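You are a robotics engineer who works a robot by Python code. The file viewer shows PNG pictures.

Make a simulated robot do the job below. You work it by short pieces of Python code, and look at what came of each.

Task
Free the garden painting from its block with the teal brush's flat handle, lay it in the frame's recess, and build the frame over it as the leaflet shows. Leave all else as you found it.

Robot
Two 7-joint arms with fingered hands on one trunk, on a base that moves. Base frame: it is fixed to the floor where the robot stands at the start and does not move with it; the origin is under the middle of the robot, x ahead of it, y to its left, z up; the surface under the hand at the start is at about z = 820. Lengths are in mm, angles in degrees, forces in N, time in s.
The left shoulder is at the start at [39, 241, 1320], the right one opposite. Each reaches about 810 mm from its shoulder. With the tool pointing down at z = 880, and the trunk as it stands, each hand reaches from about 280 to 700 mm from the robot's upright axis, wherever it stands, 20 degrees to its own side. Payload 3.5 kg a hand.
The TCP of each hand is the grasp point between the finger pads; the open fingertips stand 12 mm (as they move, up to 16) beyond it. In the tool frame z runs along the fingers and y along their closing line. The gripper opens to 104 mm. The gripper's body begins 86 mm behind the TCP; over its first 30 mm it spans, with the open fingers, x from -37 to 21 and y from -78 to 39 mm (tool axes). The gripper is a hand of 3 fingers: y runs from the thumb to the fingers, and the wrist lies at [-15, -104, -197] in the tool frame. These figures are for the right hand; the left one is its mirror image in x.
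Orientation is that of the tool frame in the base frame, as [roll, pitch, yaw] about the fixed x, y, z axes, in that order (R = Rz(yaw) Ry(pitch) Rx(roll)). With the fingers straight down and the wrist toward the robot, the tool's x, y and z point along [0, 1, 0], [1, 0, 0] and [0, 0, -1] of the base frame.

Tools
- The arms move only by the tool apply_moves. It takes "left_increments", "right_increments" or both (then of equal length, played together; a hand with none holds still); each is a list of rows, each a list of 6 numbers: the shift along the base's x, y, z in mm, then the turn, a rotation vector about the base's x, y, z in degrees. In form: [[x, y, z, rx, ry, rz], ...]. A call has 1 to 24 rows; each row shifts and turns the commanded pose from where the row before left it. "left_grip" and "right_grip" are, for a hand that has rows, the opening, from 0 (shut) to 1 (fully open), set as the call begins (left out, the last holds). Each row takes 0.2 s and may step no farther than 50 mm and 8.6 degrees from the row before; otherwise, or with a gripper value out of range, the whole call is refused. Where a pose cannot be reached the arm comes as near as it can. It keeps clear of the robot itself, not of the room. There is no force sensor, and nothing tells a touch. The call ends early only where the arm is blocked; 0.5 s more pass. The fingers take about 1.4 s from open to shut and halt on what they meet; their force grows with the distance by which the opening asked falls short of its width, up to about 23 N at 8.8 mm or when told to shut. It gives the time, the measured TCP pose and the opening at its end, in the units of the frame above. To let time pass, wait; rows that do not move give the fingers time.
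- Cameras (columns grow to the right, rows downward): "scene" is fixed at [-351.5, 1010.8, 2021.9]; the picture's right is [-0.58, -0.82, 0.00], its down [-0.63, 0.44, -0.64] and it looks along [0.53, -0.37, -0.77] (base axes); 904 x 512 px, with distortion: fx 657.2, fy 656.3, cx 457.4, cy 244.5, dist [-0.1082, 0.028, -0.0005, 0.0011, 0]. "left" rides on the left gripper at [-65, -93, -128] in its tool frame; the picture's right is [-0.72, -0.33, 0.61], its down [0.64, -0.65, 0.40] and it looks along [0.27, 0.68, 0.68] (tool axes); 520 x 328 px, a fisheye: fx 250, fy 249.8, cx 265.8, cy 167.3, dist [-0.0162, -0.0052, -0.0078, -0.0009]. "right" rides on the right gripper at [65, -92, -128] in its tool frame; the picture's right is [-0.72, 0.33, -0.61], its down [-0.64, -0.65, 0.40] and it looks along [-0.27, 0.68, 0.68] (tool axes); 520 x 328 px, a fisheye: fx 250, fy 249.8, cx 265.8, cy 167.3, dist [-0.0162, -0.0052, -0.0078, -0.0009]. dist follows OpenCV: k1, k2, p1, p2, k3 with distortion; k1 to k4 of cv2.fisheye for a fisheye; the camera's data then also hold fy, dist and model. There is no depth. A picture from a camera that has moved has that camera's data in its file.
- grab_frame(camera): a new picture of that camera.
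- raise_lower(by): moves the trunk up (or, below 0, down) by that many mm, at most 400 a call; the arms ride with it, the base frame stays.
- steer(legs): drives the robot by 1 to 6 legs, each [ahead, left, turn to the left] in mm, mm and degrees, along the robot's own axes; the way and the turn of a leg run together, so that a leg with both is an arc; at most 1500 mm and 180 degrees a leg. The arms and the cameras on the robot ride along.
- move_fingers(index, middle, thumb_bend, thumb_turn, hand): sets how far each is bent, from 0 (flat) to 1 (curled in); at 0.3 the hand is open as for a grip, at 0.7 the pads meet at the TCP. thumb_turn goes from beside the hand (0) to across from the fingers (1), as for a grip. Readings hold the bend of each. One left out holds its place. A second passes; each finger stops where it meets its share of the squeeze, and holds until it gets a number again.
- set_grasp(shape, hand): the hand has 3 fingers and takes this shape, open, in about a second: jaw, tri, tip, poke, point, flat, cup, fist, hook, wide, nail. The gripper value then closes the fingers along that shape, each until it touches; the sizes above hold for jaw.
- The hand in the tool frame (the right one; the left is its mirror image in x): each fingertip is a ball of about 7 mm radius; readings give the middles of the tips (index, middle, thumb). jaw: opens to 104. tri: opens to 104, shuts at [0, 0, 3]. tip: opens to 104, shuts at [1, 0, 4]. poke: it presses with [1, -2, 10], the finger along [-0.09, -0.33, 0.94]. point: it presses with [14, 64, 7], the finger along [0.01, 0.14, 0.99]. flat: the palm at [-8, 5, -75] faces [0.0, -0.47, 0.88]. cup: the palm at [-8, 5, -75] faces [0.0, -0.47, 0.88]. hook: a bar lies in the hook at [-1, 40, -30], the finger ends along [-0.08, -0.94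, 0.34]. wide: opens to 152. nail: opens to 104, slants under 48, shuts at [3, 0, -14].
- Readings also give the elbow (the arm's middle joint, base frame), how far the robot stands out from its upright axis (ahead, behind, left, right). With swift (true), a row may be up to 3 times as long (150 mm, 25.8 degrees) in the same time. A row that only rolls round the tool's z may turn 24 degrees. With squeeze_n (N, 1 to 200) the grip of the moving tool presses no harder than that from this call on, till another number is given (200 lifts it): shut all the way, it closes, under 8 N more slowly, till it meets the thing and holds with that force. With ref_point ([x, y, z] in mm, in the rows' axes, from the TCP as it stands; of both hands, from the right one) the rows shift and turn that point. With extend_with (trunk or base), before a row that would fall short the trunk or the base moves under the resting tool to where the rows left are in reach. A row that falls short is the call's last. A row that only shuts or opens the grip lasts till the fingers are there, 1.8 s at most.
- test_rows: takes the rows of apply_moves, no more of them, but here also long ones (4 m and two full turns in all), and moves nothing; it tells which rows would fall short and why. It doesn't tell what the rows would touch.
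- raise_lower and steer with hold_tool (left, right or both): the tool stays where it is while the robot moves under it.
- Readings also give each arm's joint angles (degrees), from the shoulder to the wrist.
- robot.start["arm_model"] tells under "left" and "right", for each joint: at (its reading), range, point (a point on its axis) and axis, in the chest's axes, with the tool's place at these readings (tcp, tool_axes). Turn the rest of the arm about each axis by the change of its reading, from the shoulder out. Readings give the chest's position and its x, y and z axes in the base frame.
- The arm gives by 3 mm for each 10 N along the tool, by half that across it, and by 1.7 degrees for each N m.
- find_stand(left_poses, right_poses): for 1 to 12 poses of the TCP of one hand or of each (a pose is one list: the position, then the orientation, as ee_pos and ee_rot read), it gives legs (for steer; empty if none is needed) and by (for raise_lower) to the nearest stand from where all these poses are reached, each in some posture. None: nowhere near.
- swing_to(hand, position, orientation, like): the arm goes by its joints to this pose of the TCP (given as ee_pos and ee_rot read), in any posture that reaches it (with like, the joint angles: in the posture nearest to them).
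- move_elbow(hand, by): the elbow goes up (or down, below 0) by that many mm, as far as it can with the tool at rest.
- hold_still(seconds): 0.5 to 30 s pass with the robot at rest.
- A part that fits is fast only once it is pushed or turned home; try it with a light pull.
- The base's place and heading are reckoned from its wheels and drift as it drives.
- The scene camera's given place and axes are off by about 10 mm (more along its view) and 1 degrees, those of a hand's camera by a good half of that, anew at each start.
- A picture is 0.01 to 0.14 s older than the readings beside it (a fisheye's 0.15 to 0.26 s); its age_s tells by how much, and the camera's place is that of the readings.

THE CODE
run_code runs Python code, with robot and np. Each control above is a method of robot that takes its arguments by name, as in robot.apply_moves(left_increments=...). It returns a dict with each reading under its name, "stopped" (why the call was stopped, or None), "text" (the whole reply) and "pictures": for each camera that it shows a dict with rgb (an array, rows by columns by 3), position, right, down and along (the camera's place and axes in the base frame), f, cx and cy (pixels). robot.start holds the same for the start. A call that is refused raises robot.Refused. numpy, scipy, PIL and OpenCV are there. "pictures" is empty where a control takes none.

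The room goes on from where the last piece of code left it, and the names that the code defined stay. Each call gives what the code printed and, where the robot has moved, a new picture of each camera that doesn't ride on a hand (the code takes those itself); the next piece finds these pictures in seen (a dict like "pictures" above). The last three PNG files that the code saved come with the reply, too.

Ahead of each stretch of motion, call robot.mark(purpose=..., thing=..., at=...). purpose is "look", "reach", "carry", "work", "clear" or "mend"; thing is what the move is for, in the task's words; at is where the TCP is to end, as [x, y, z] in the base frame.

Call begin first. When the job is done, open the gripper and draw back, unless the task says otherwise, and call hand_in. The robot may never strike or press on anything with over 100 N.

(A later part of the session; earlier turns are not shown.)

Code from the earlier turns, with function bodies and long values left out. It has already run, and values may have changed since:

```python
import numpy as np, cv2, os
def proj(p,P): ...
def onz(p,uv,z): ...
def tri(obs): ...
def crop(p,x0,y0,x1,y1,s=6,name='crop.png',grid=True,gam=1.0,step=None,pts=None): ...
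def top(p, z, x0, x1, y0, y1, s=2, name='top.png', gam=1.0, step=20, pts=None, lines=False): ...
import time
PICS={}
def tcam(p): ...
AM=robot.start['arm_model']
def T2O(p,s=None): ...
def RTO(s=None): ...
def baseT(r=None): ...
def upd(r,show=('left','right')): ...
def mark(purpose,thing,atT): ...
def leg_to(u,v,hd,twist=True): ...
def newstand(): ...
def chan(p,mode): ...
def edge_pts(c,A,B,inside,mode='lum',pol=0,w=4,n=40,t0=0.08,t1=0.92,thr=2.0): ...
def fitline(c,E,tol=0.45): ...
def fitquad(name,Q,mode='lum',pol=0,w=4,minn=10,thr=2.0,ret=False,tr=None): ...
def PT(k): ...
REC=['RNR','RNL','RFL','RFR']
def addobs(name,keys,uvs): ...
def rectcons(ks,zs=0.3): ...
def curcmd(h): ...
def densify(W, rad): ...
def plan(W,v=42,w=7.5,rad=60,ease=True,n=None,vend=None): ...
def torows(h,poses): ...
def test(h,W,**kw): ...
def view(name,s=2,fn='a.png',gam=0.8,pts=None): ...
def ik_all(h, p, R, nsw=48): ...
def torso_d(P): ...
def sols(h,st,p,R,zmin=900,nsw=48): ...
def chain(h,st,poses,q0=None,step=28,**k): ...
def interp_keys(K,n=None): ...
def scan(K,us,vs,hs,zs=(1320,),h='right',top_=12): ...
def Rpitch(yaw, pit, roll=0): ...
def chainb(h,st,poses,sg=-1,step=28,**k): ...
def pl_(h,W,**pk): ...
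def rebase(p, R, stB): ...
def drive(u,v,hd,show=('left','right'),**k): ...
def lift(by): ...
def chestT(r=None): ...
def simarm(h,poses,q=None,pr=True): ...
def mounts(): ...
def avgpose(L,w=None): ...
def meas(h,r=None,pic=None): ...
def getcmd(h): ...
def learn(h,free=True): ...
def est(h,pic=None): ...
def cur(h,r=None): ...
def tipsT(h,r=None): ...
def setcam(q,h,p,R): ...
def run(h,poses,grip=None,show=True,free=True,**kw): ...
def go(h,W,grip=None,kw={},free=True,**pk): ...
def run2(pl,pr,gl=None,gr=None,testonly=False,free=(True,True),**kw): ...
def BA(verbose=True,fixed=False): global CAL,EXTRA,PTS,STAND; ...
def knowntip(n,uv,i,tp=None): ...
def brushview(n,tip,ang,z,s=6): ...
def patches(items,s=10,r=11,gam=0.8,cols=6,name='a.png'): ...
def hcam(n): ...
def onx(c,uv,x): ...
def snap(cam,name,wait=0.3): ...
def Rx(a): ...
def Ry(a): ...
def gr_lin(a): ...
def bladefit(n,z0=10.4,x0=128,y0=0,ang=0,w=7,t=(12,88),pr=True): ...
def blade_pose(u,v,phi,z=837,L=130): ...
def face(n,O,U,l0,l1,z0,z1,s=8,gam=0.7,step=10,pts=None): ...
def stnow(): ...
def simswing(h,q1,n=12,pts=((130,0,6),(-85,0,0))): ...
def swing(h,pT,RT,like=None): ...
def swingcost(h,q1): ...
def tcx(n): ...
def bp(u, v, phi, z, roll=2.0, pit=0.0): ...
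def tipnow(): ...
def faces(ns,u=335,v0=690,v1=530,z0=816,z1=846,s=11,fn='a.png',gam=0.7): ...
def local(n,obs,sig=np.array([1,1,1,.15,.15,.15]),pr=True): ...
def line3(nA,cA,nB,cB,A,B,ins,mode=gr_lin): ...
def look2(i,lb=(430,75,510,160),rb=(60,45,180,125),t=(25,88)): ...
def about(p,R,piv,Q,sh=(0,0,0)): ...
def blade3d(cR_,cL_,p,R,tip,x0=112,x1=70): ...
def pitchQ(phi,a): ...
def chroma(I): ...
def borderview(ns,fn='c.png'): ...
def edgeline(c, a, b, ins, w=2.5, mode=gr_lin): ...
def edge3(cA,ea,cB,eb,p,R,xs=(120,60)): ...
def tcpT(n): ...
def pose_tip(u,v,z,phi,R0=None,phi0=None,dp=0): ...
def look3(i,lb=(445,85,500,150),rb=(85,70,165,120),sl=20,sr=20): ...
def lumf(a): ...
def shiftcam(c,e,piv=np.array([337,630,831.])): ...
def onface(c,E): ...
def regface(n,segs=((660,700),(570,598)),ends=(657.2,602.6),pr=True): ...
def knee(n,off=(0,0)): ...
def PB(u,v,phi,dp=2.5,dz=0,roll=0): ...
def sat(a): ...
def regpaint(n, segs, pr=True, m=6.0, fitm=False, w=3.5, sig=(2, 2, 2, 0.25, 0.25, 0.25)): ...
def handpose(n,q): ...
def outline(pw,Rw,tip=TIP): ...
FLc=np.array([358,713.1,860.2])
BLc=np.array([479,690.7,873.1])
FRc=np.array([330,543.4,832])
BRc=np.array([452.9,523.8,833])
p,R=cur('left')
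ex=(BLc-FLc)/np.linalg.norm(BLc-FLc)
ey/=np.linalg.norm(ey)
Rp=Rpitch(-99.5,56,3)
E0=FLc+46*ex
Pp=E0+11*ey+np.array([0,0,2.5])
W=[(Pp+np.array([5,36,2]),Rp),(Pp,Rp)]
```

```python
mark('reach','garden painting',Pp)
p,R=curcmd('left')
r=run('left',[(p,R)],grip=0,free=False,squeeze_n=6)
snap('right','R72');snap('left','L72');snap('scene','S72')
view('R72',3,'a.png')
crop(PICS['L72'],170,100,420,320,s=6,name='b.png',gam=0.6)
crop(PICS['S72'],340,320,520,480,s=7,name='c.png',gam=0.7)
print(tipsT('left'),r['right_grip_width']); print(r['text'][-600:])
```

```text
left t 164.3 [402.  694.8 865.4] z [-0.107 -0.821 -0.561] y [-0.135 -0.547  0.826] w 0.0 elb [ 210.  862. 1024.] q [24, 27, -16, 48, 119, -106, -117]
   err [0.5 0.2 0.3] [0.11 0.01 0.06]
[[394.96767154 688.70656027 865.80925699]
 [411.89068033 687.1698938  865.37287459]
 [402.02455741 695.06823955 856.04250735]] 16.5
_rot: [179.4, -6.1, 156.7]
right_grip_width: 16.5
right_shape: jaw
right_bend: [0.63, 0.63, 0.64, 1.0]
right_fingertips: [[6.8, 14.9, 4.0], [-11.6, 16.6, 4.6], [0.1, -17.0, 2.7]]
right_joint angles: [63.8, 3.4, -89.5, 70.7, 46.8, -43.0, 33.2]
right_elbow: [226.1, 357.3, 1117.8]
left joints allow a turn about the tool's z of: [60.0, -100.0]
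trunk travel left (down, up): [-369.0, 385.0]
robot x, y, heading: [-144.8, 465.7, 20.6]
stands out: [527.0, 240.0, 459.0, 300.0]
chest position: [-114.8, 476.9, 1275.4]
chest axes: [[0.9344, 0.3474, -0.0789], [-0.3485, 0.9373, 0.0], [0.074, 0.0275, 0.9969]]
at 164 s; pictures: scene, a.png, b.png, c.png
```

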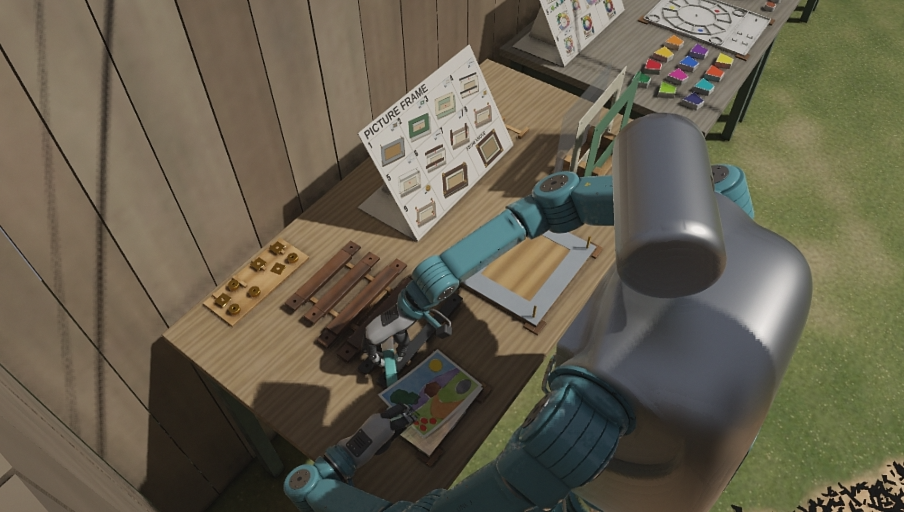

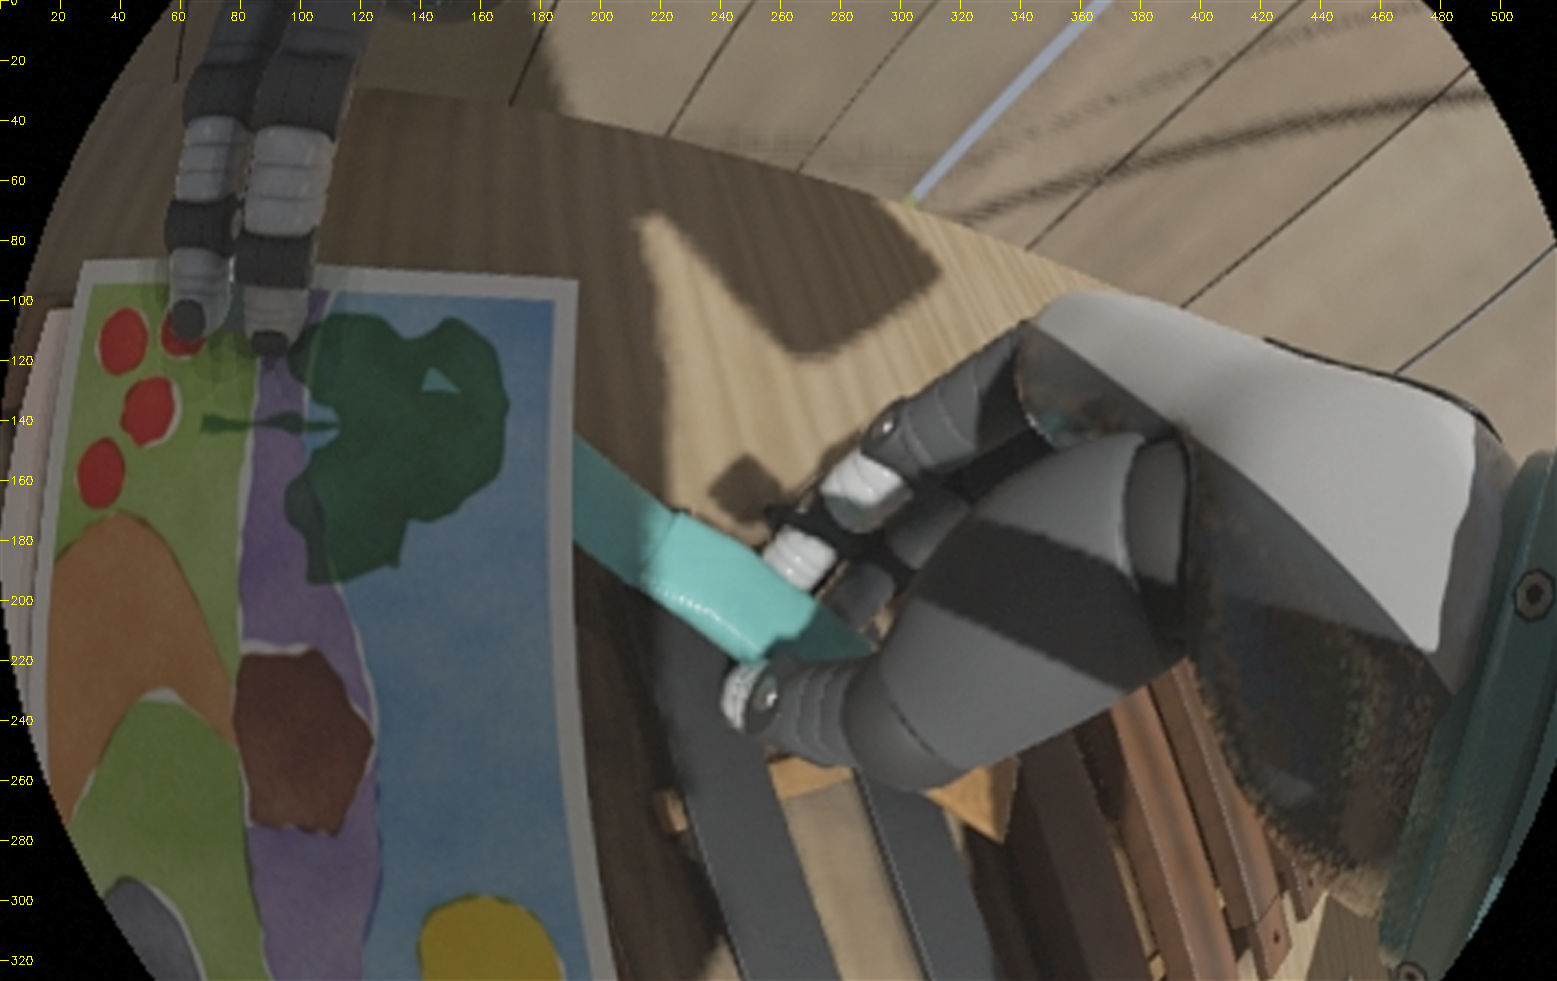

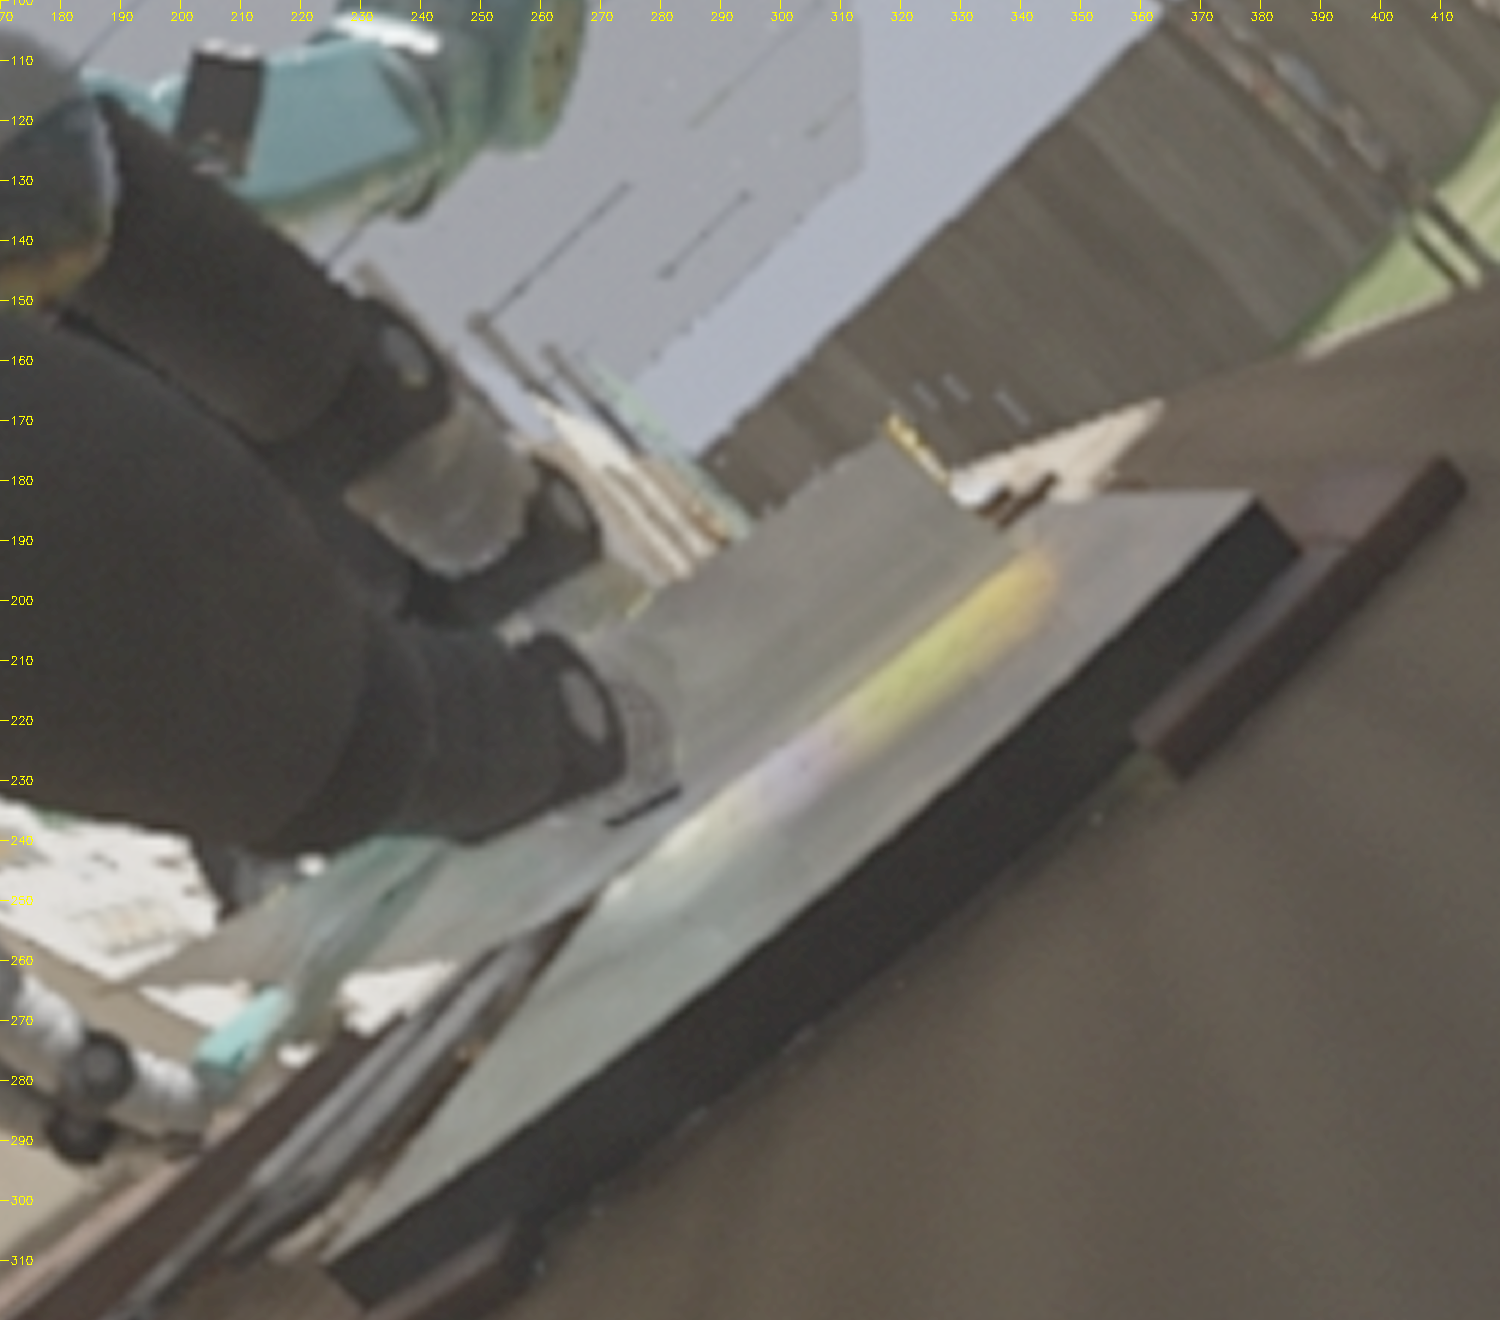

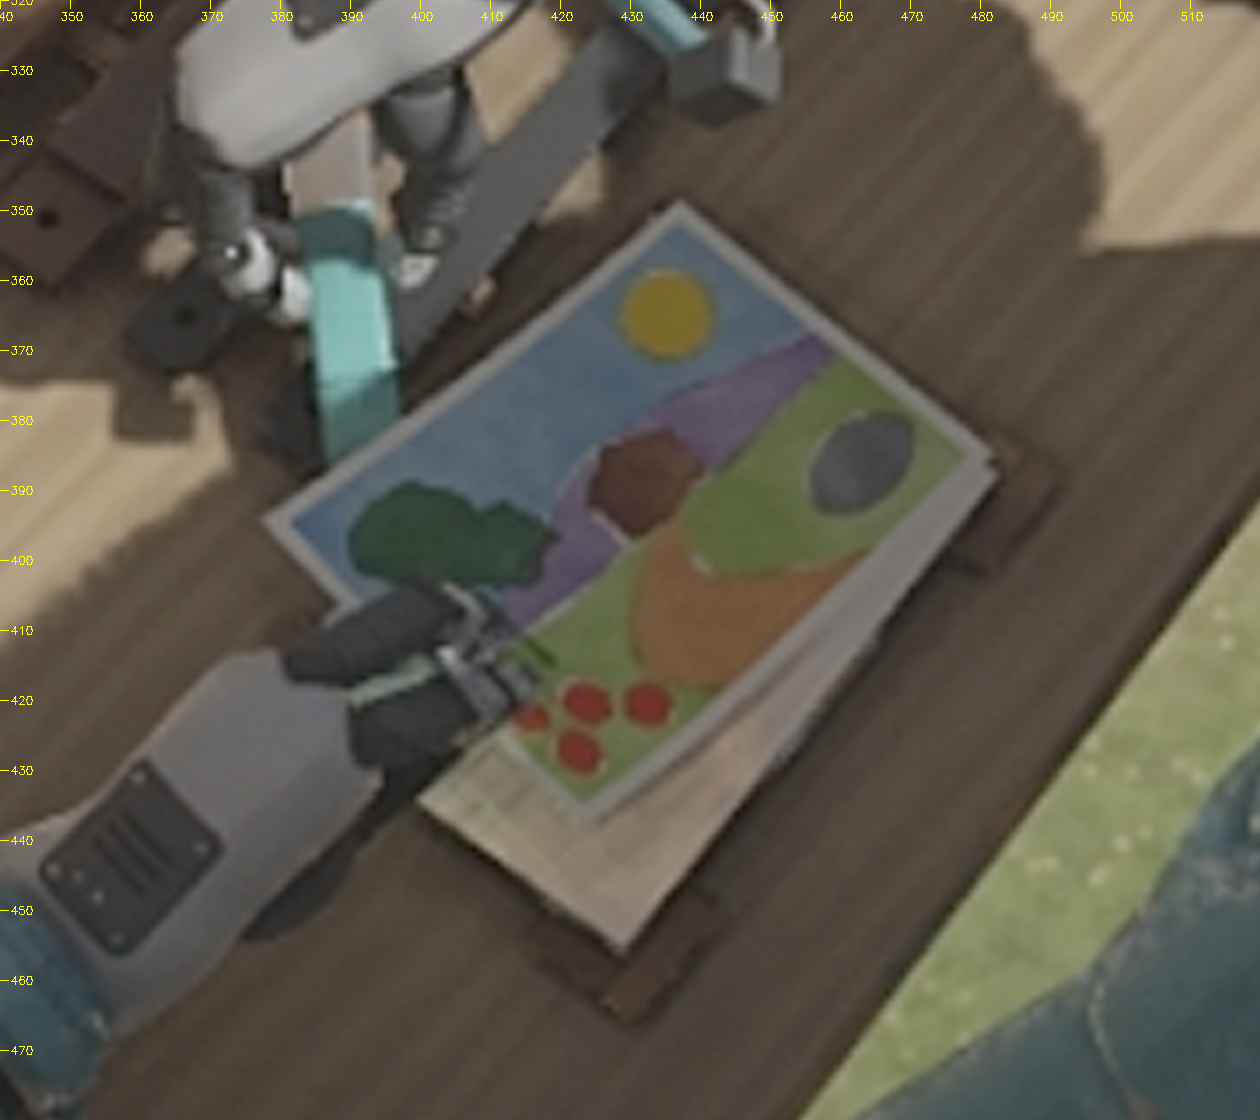

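```python
def RBR(phi,dp=2.2,roll=0): return PB(0,0,phi,dp,0,roll)[1]
WR=[PB(492,638,136,1,34,0),(np.array([560,420,975.]),RBR(130)),(np.array([480,200,1080.]),RBR(130)),(np.array([420,20,1100.]),RBR(135))]
print(WR[0][0])
o=simarm('right',pl_('right',WR))
print(AM['right']['range'])
test('right',WR)
```

```text
[584.48580572 546.06109028 874.40766319]
[534. 596. 862.] q [ 65.   5. -89.  71.  48. -42.  31.] e 0.0 elb [ 357.  256. 1124.] wr [ 483.  496. 1056.]
[562. 567. 870.] q [ 67.   8. -89.  70.  51. -41.  26.] e 0.0 elb [ 362.  240. 1134.] wr [ 504.  471. 1064.]
[578. 534. 886.] q [ 69.  13. -89.  74.  52. -42.  25.] e 0.0 elb [ 365.  214. 1145.] wr [ 513.  441. 1079.]
[576. 501. 910.] q [ 71.  20. -88.  83.  52. -45.  28.] e 0.0 elb [ 362.  178. 1156.] wr [ 508.  412. 1104.]
[570. 470. 935.] q [ 72.  27. -87.  91.  52. -48.  30.] e 0.0 elb [ 356.  145. 1169.] wr [ 499.  383. 1129.]
[563. 438. 959.] q [ 74.  33. -86.  98.  53. -51.  31.] e 0.0 elb [ 346.  114. 1183.] wr [ 489.  353. 1153.]
[553. 404. 981.] q [ 76.  40. -85. 104.  55. -52.  31.] e 0.0 elb [ 331.   84. 1196.] wr [ 478.  321. 1174.]
[542. 370. 999.] q [ 77.  47. -84. 109.  59. -52.  28.] e 0.0 elb [ 311.   54. 1209.] wr [ 466.  287. 1193.]
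[ 529.  335. 1016.] q [ 79.  54. -83. 114.  64. -52.  25.] e 0.0 elb [ 287.   27. 1222.] wr [ 453.  252. 1209.]
[ 516.  300. 1032.] q [ 80.  61. -82. 117.  69. -52.  20.] e 0.0 elb [ 259.    4. 1235.] wr [ 441.  217. 1226.]
[ 504.  265. 1049.] q [ 81.  68. -81. 119.  76. -52.  13.] e 0.0 elb [ 229.  -15. 1247.] wr [ 428.  182. 1243.]
[ 491.  229. 1065.] q [ 83.  75. -79. 120.  83. -52.   6.] e 0.0 elb [ 197.  -29. 1257.] wr [ 415.  147. 1259.]
[ 478.  193. 1077.] q [ 83.  81. -78. 120.  90. -52.  -3.] e 0.0 elb [ 165.  -39. 1265.] wr [ 403.  110. 1271.]
[ 465.  155. 1085.] q [ 83.  87. -77. 118.  99. -53. -14.] e 0.0 elb [ 136.  -45. 1272.] wr [ 391.   70. 1279.]
[ 452.  116. 1089.] q [ 83.  92. -77. 114. 106. -55. -25.] e 0.0 elb [ 111.  -47. 1277.] wr [ 380.   30. 1283.]
[ 439.   78. 1094.] q [ 83.  96. -77. 110. 113. -58. -36.] e 0.0 elb [  91.  -48. 1281.] wr [ 369.   -9. 1287.]
[ 426.   39. 1098.] q [ 84.  98. -77. 104. 119. -62. -45.] e 0.0 elb [  78.  -47. 1283.] wr [ 357.  -49. 1292.]
[ 420.   20. 1100.] q [ 84.  99. -77. 101. 121. -64. -50.] e 0.0 elb [  73.  -47. 1284.] wr [ 352.  -69. 1294.]
[[-66.0, 170.0], [-23.0, 147.0], [-147.0, 147.0], [2.0, 144.0], [-164.0, 164.0], [-115.0, 115.0], [-172.0, 172.0]]
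18 rows: every row is in reach
right fingertips at the last pose, as now bent (base frame): [[374.0, 170.0, 1096.0], [391.0, 164.0, 1096.0], [367.0, 138.0, 1096.0]]
at 164 s; pictures: scene
```

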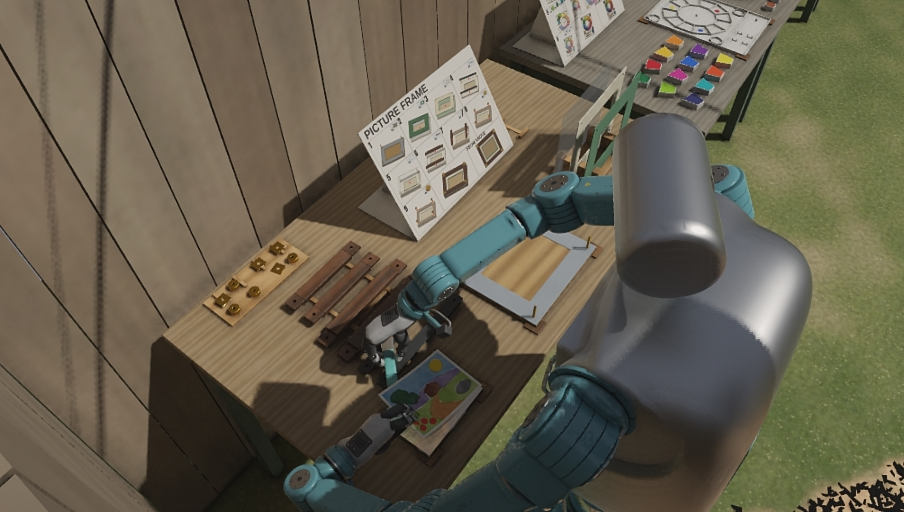

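```python
WR=[PB(492,638,136,1,34,0),(np.array([565,400,960.]),RBR(130)),(np.array([520,110,985.]),RBR(130))]
PR=pl_('right',WR,v=40)
PR=[curcmd('right')]*1+PR
p0,R0=curcmd('left')
PL=plan([(p0,R0),(p0+np.array([0,-3,40]),Rpitch(-98,63,2)),(np.array([408,675,960.]),Rpitch(-93,72))],v=17,w=3.5)
print(len(PL),len(PR))
o=simarm('right',PR[::3]+[PR[-1]])
run2(PL,PR,testonly=True)
```

```text
7 16
[520. 610. 859.] q [ 64.   4. -90.  71.  47. -43.  33.] e 0.0 elb [ 354.  264. 1120.] wr [ 472.  509. 1053.]
[578. 536. 882.] q [ 69.  13. -89.  73.  53. -41.  24.] e 0.0 elb [ 364.  217. 1143.] wr [ 514.  444. 1075.]
[570. 435. 939.] q [ 73.  32. -87.  94.  53. -47.  29.] e 0.0 elb [ 345.  118. 1175.] wr [ 497.  349. 1133.]
[553. 322. 967.] q [ 75.  52. -86. 105.  63. -45.  19.] e 0.0 elb [ 291.   36. 1206.] wr [ 477.  240. 1160.]
[535. 207. 977.] q [ 76.  68. -86. 104.  83. -40.  -5.] e 0.0 elb [ 224.  -15. 1231.] wr [ 459.  124. 1170.]
[520. 110. 985.] q [ 75.  78. -84.  97. 104. -41. -32.] e 0.0 elb [ 180.  -34. 1245.] wr [ 444.   27. 1179.]
[520. 110. 985.] q [ 75.  78. -84.  97. 104. -41. -32.] e 0.0 elb [ 180.  -34. 1245.] wr [ 444.   27. 1179.]
16 every row is in reach
left fingertips at the last pose, as now bent (base frame): [[130.0, 753.0, 963.0], [146.0, 759.0, 962.0], [135.0, 759.0, 951.0]]
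right fingertips at the last pose, as now bent (base frame): [[438.0, 290.0, 981.0], [454.0, 282.0, 981.0], [428.0, 258.0, 981.0]]
at 164 s; pictures: scene
```

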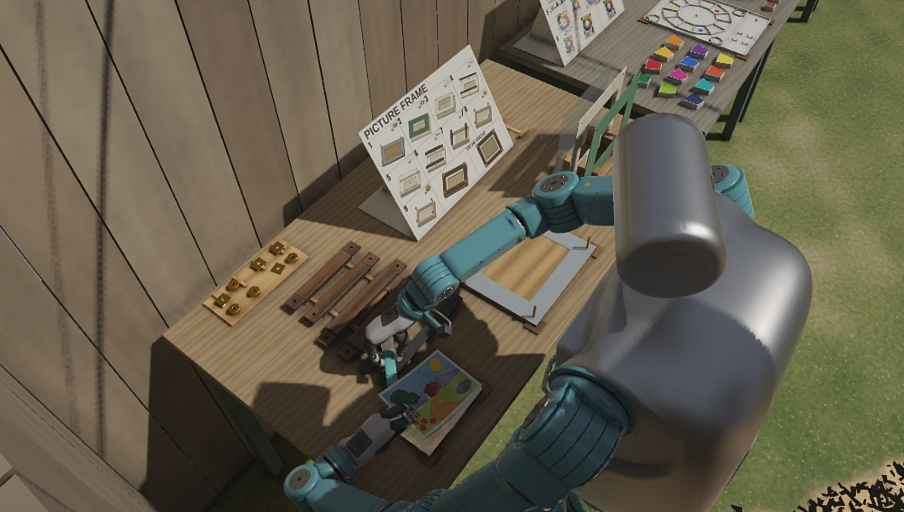

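```python
WR=[PB(502,630,136,1,34,0),(np.array([605,410,955.]),RBR(130)),(np.array([520,110,985.]),RBR(130))]
PR=[curcmd('right')]+pl_('right',WR,v=40,rad=45)
PL=plan([(p0,R0),(p0+np.array([0,-3,40]),Rpitch(-98,63,2)),(np.array([403,675,960.]),Rpitch(-93,72))],v=13,w=3)
print(len(PL),len(PR))
mark('carry','garden painting',PL[-1][0])
r=run2(PL,PR)
snap('right','R73');snap('left','L73');snap('scene','S73')
view('R73',3,'a.png')
view('L73',3,'b.png')
crop(PICS['S73'],320,280,540,480,s=6,name='c.png',gam=0.7)
```

```text
9 17
left t 168.3 [403.1 674.2 958.7] z [-0.051 -0.948 -0.314] y [-0.015 -0.313  0.95 ] w 0.0 elb [ 165.  868. 1012.] q [14, 27, -8, 69, 136, -99, -101]
right t 168.3 [519. 112. 983.] z [ 0.027  0.023 -0.999] y [0.763 0.646 0.035] w 16.5 elb [ 176.  -31. 1237.] q [71, 78, -80, 97, 103, -42, -31]
   err [array([ 0.3, -1.1, -0.9]), array([-0.4,  2. , -1.8])]
at 168 s; pictures: scene, a.png, b.png, c.png
```

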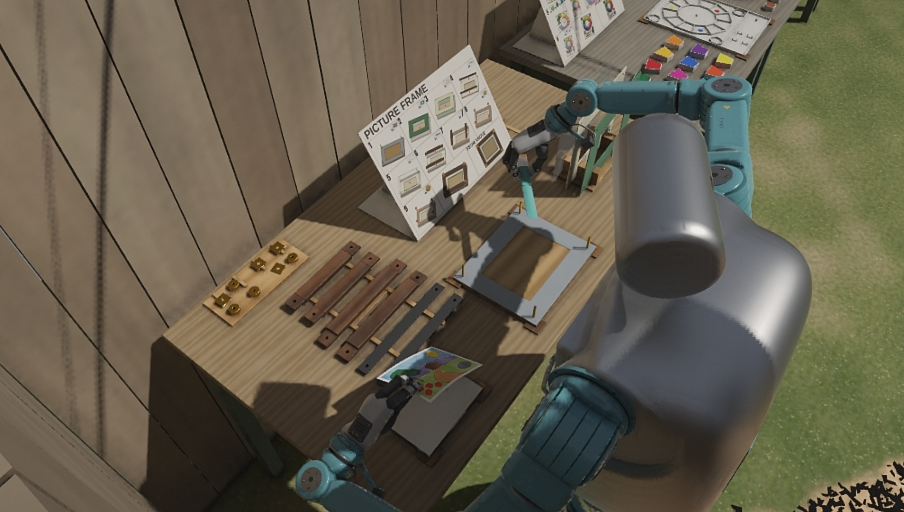

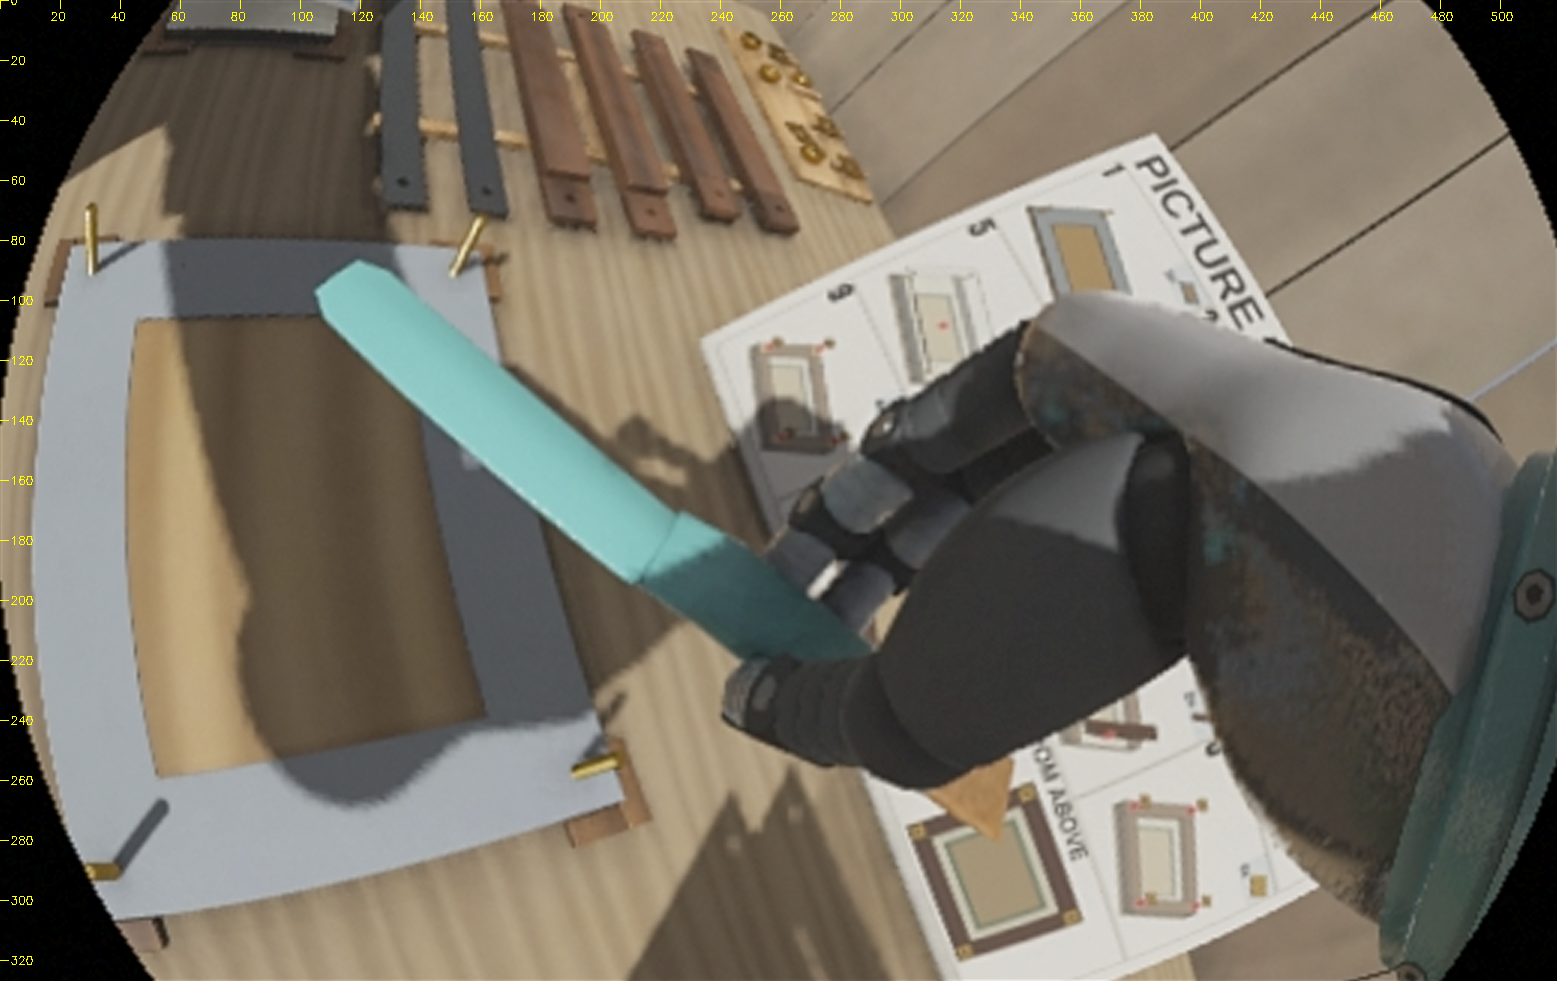

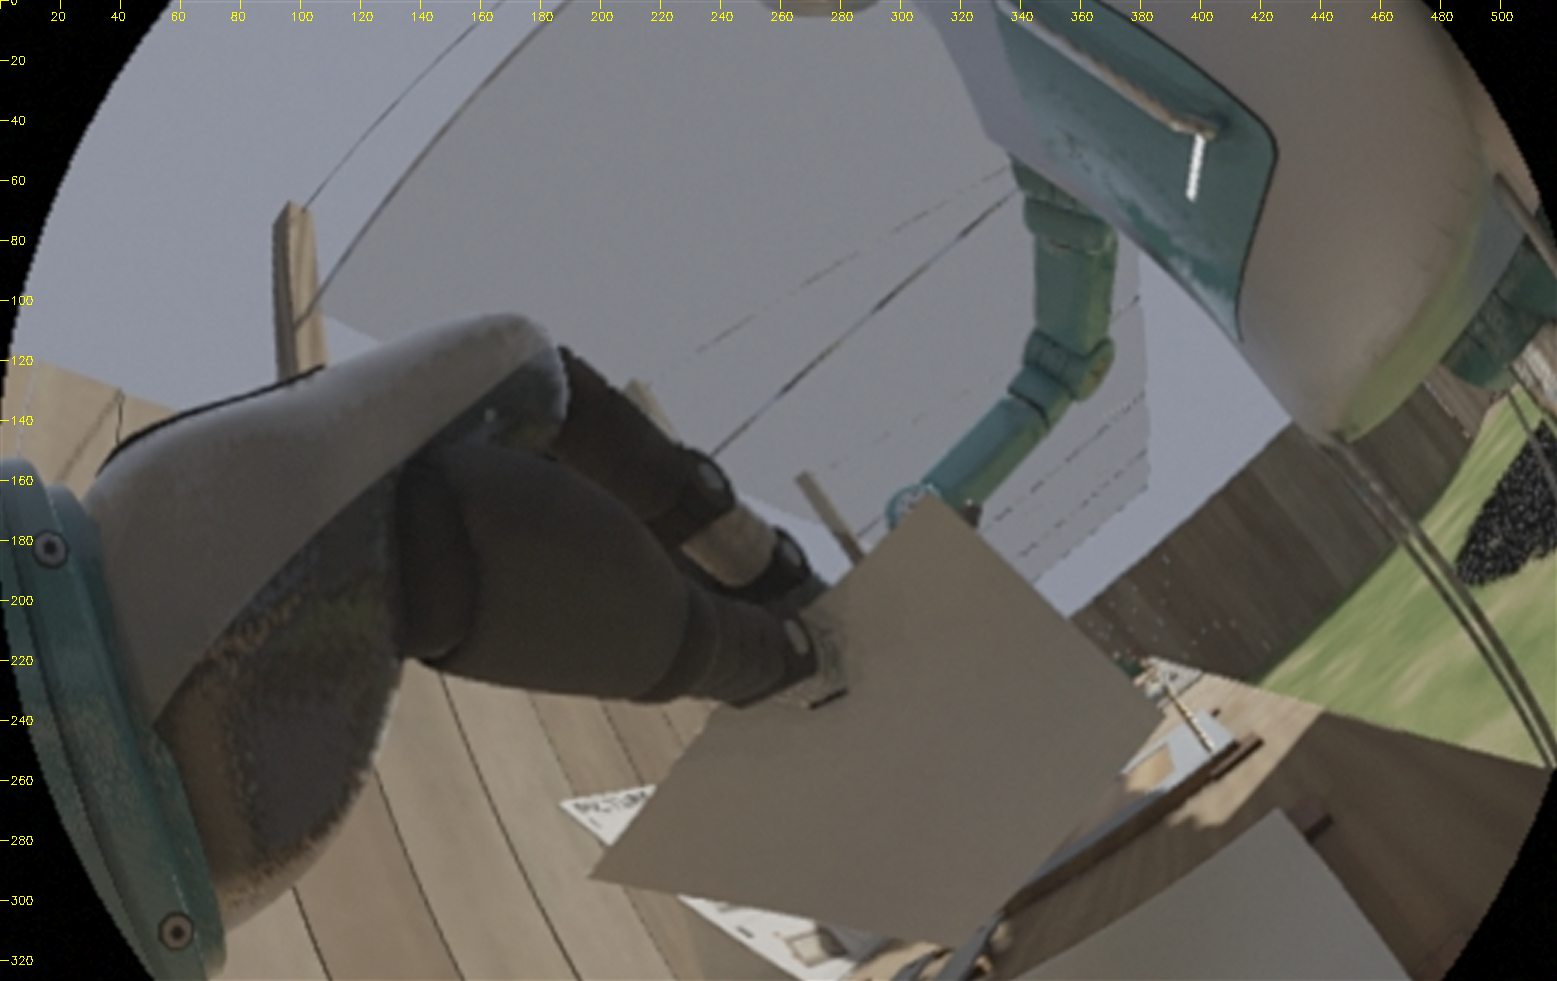

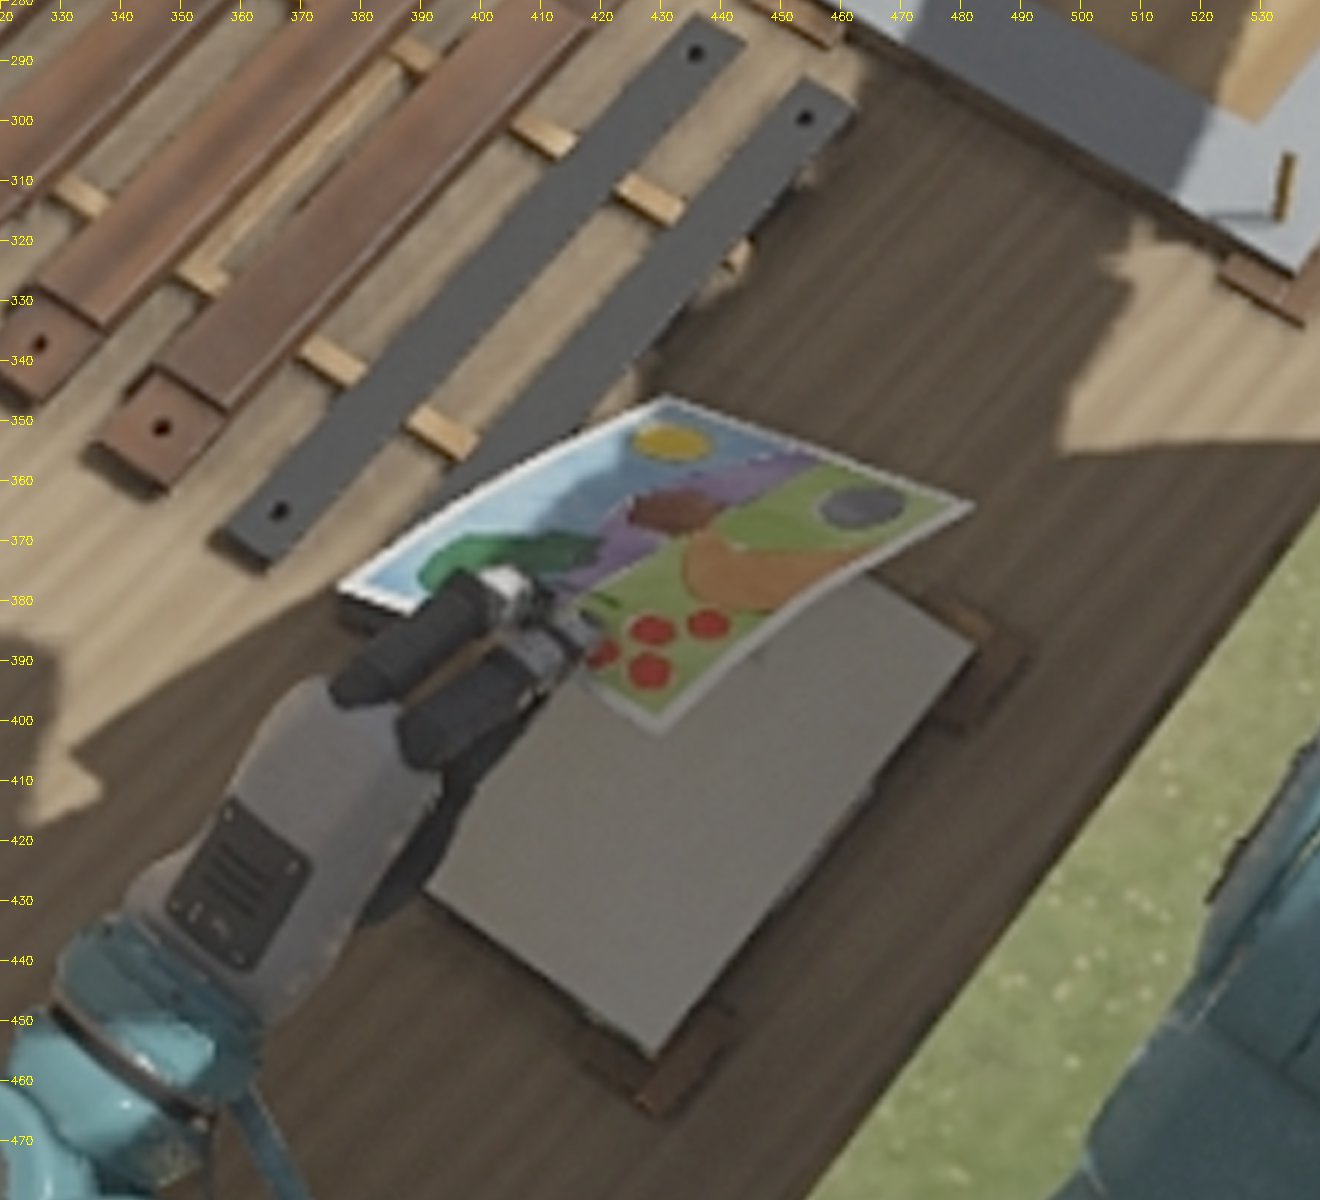

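```python
C={'FL':((310,163.7),(430,402.7)),'BL':((196,292.3),(375.8,377.8)),'FR':((388.5,241),(482.5,364.3)),'BR':((322,314),(431,345.5))}
patches([(n,k,uv) for k,v in C.items() for n,uv in zip(('L73','S73'),v)],cols=4,s=14)
p,R=cur('left'); SH={}
for k,(a,b) in C.items():
    X,e=tri([(tcam('L73'),a),(tcam('S73'),b)]); SH[k]=X; print(k,X.round(1),e,'tool',((X-p)@R).round(1))
top(tcam('R73'),832.7,320,560,70,370,s=4,name='b.png',pts=[PT(k) for k in REC])
print([ (k,PT(k).round(1)) for k in REC])
```

```text
FL [357.3 680.  963.6] [array([ 0.3, -0.1]), array([-0.1, -0.1])] tool [-46.1   3.3  -4.3]
BL [476.3 688.7 937.5] [array([-1.2,  0.4]), array([ 0.5, -0. ])] tool [ 72.4 -26.1 -10.5]
FR [350.4 524.5 883.8] [array([ 0.3, -0.1]), array([-0.1, -0.1])] tool [-44.6 -24.  168.4]
BR [466.2 536.  855.4] [array([-2.2,  0.8]), array([1.3, 0.5])] tool [ 70.5 -56.4 160.6]
[('RNR', array([372.4, 129.2, 832.8])), ('RNL', array([372.6, 309.5, 832.8])), ('RFL', array([502.4, 309.4, 832.8])), ('RFR', array([502.1, 129. , 832.7]))]
at 168 s; pictures: a.png, b.png
```

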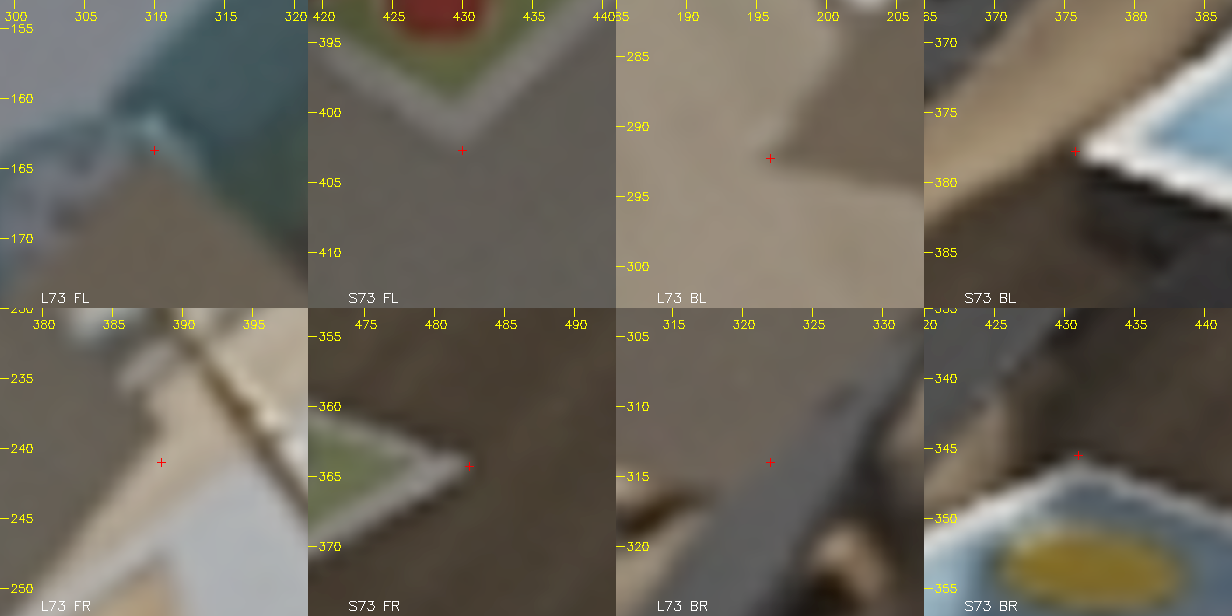

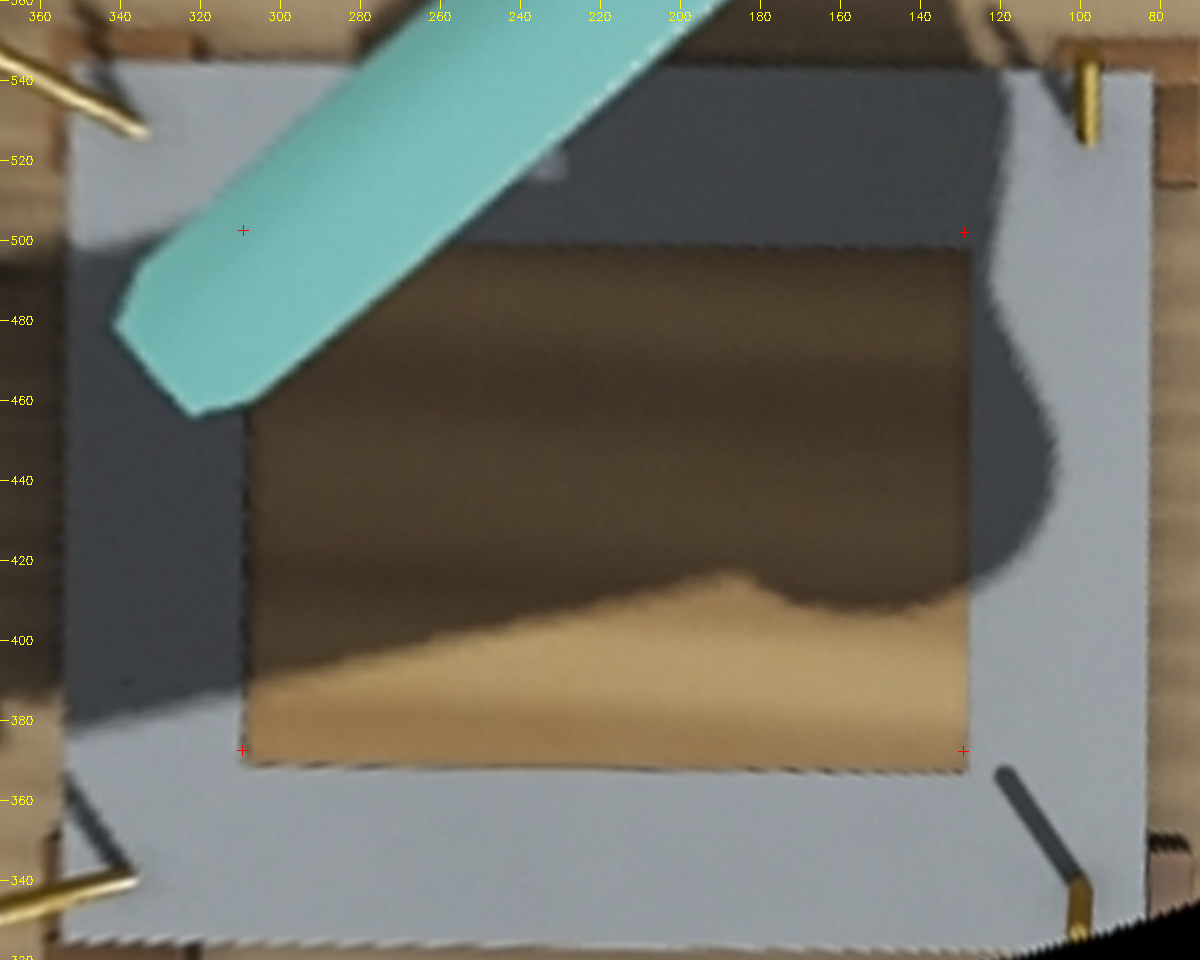

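```python
W=[(np.array([420,470,965.]),Rpitch(-90,73,5)),(np.array([421,292,938.]),Rpitch(-90,72,6))]
mark('carry','garden painting',[421,300,850])
r=go('left',W,v=36,vend=12)
time.sleep(0.3)
snap('right','R74');snap('left','L74');snap('scene','S74')
view('R74',3,'a.png')
view('L74',3,'b.png')
crop(PICS['S74'],420,180,620,360,s=7,name='c.png',gam=0.7)
```

```text
left t 171.6 [420.3 291.8 937.2] z [ 0.032 -0.951 -0.308] y [-0.102 -0.31   0.945] w 0.0 elb [ 238.  673. 1014.] q [30, -8, -44, 47, 136, -63, -129]
   err [-1.2 -0.3 -1.3] [ 0.07 -0.2  -0.12]
at 172 s; pictures: scene, a.png, b.png, c.png
```

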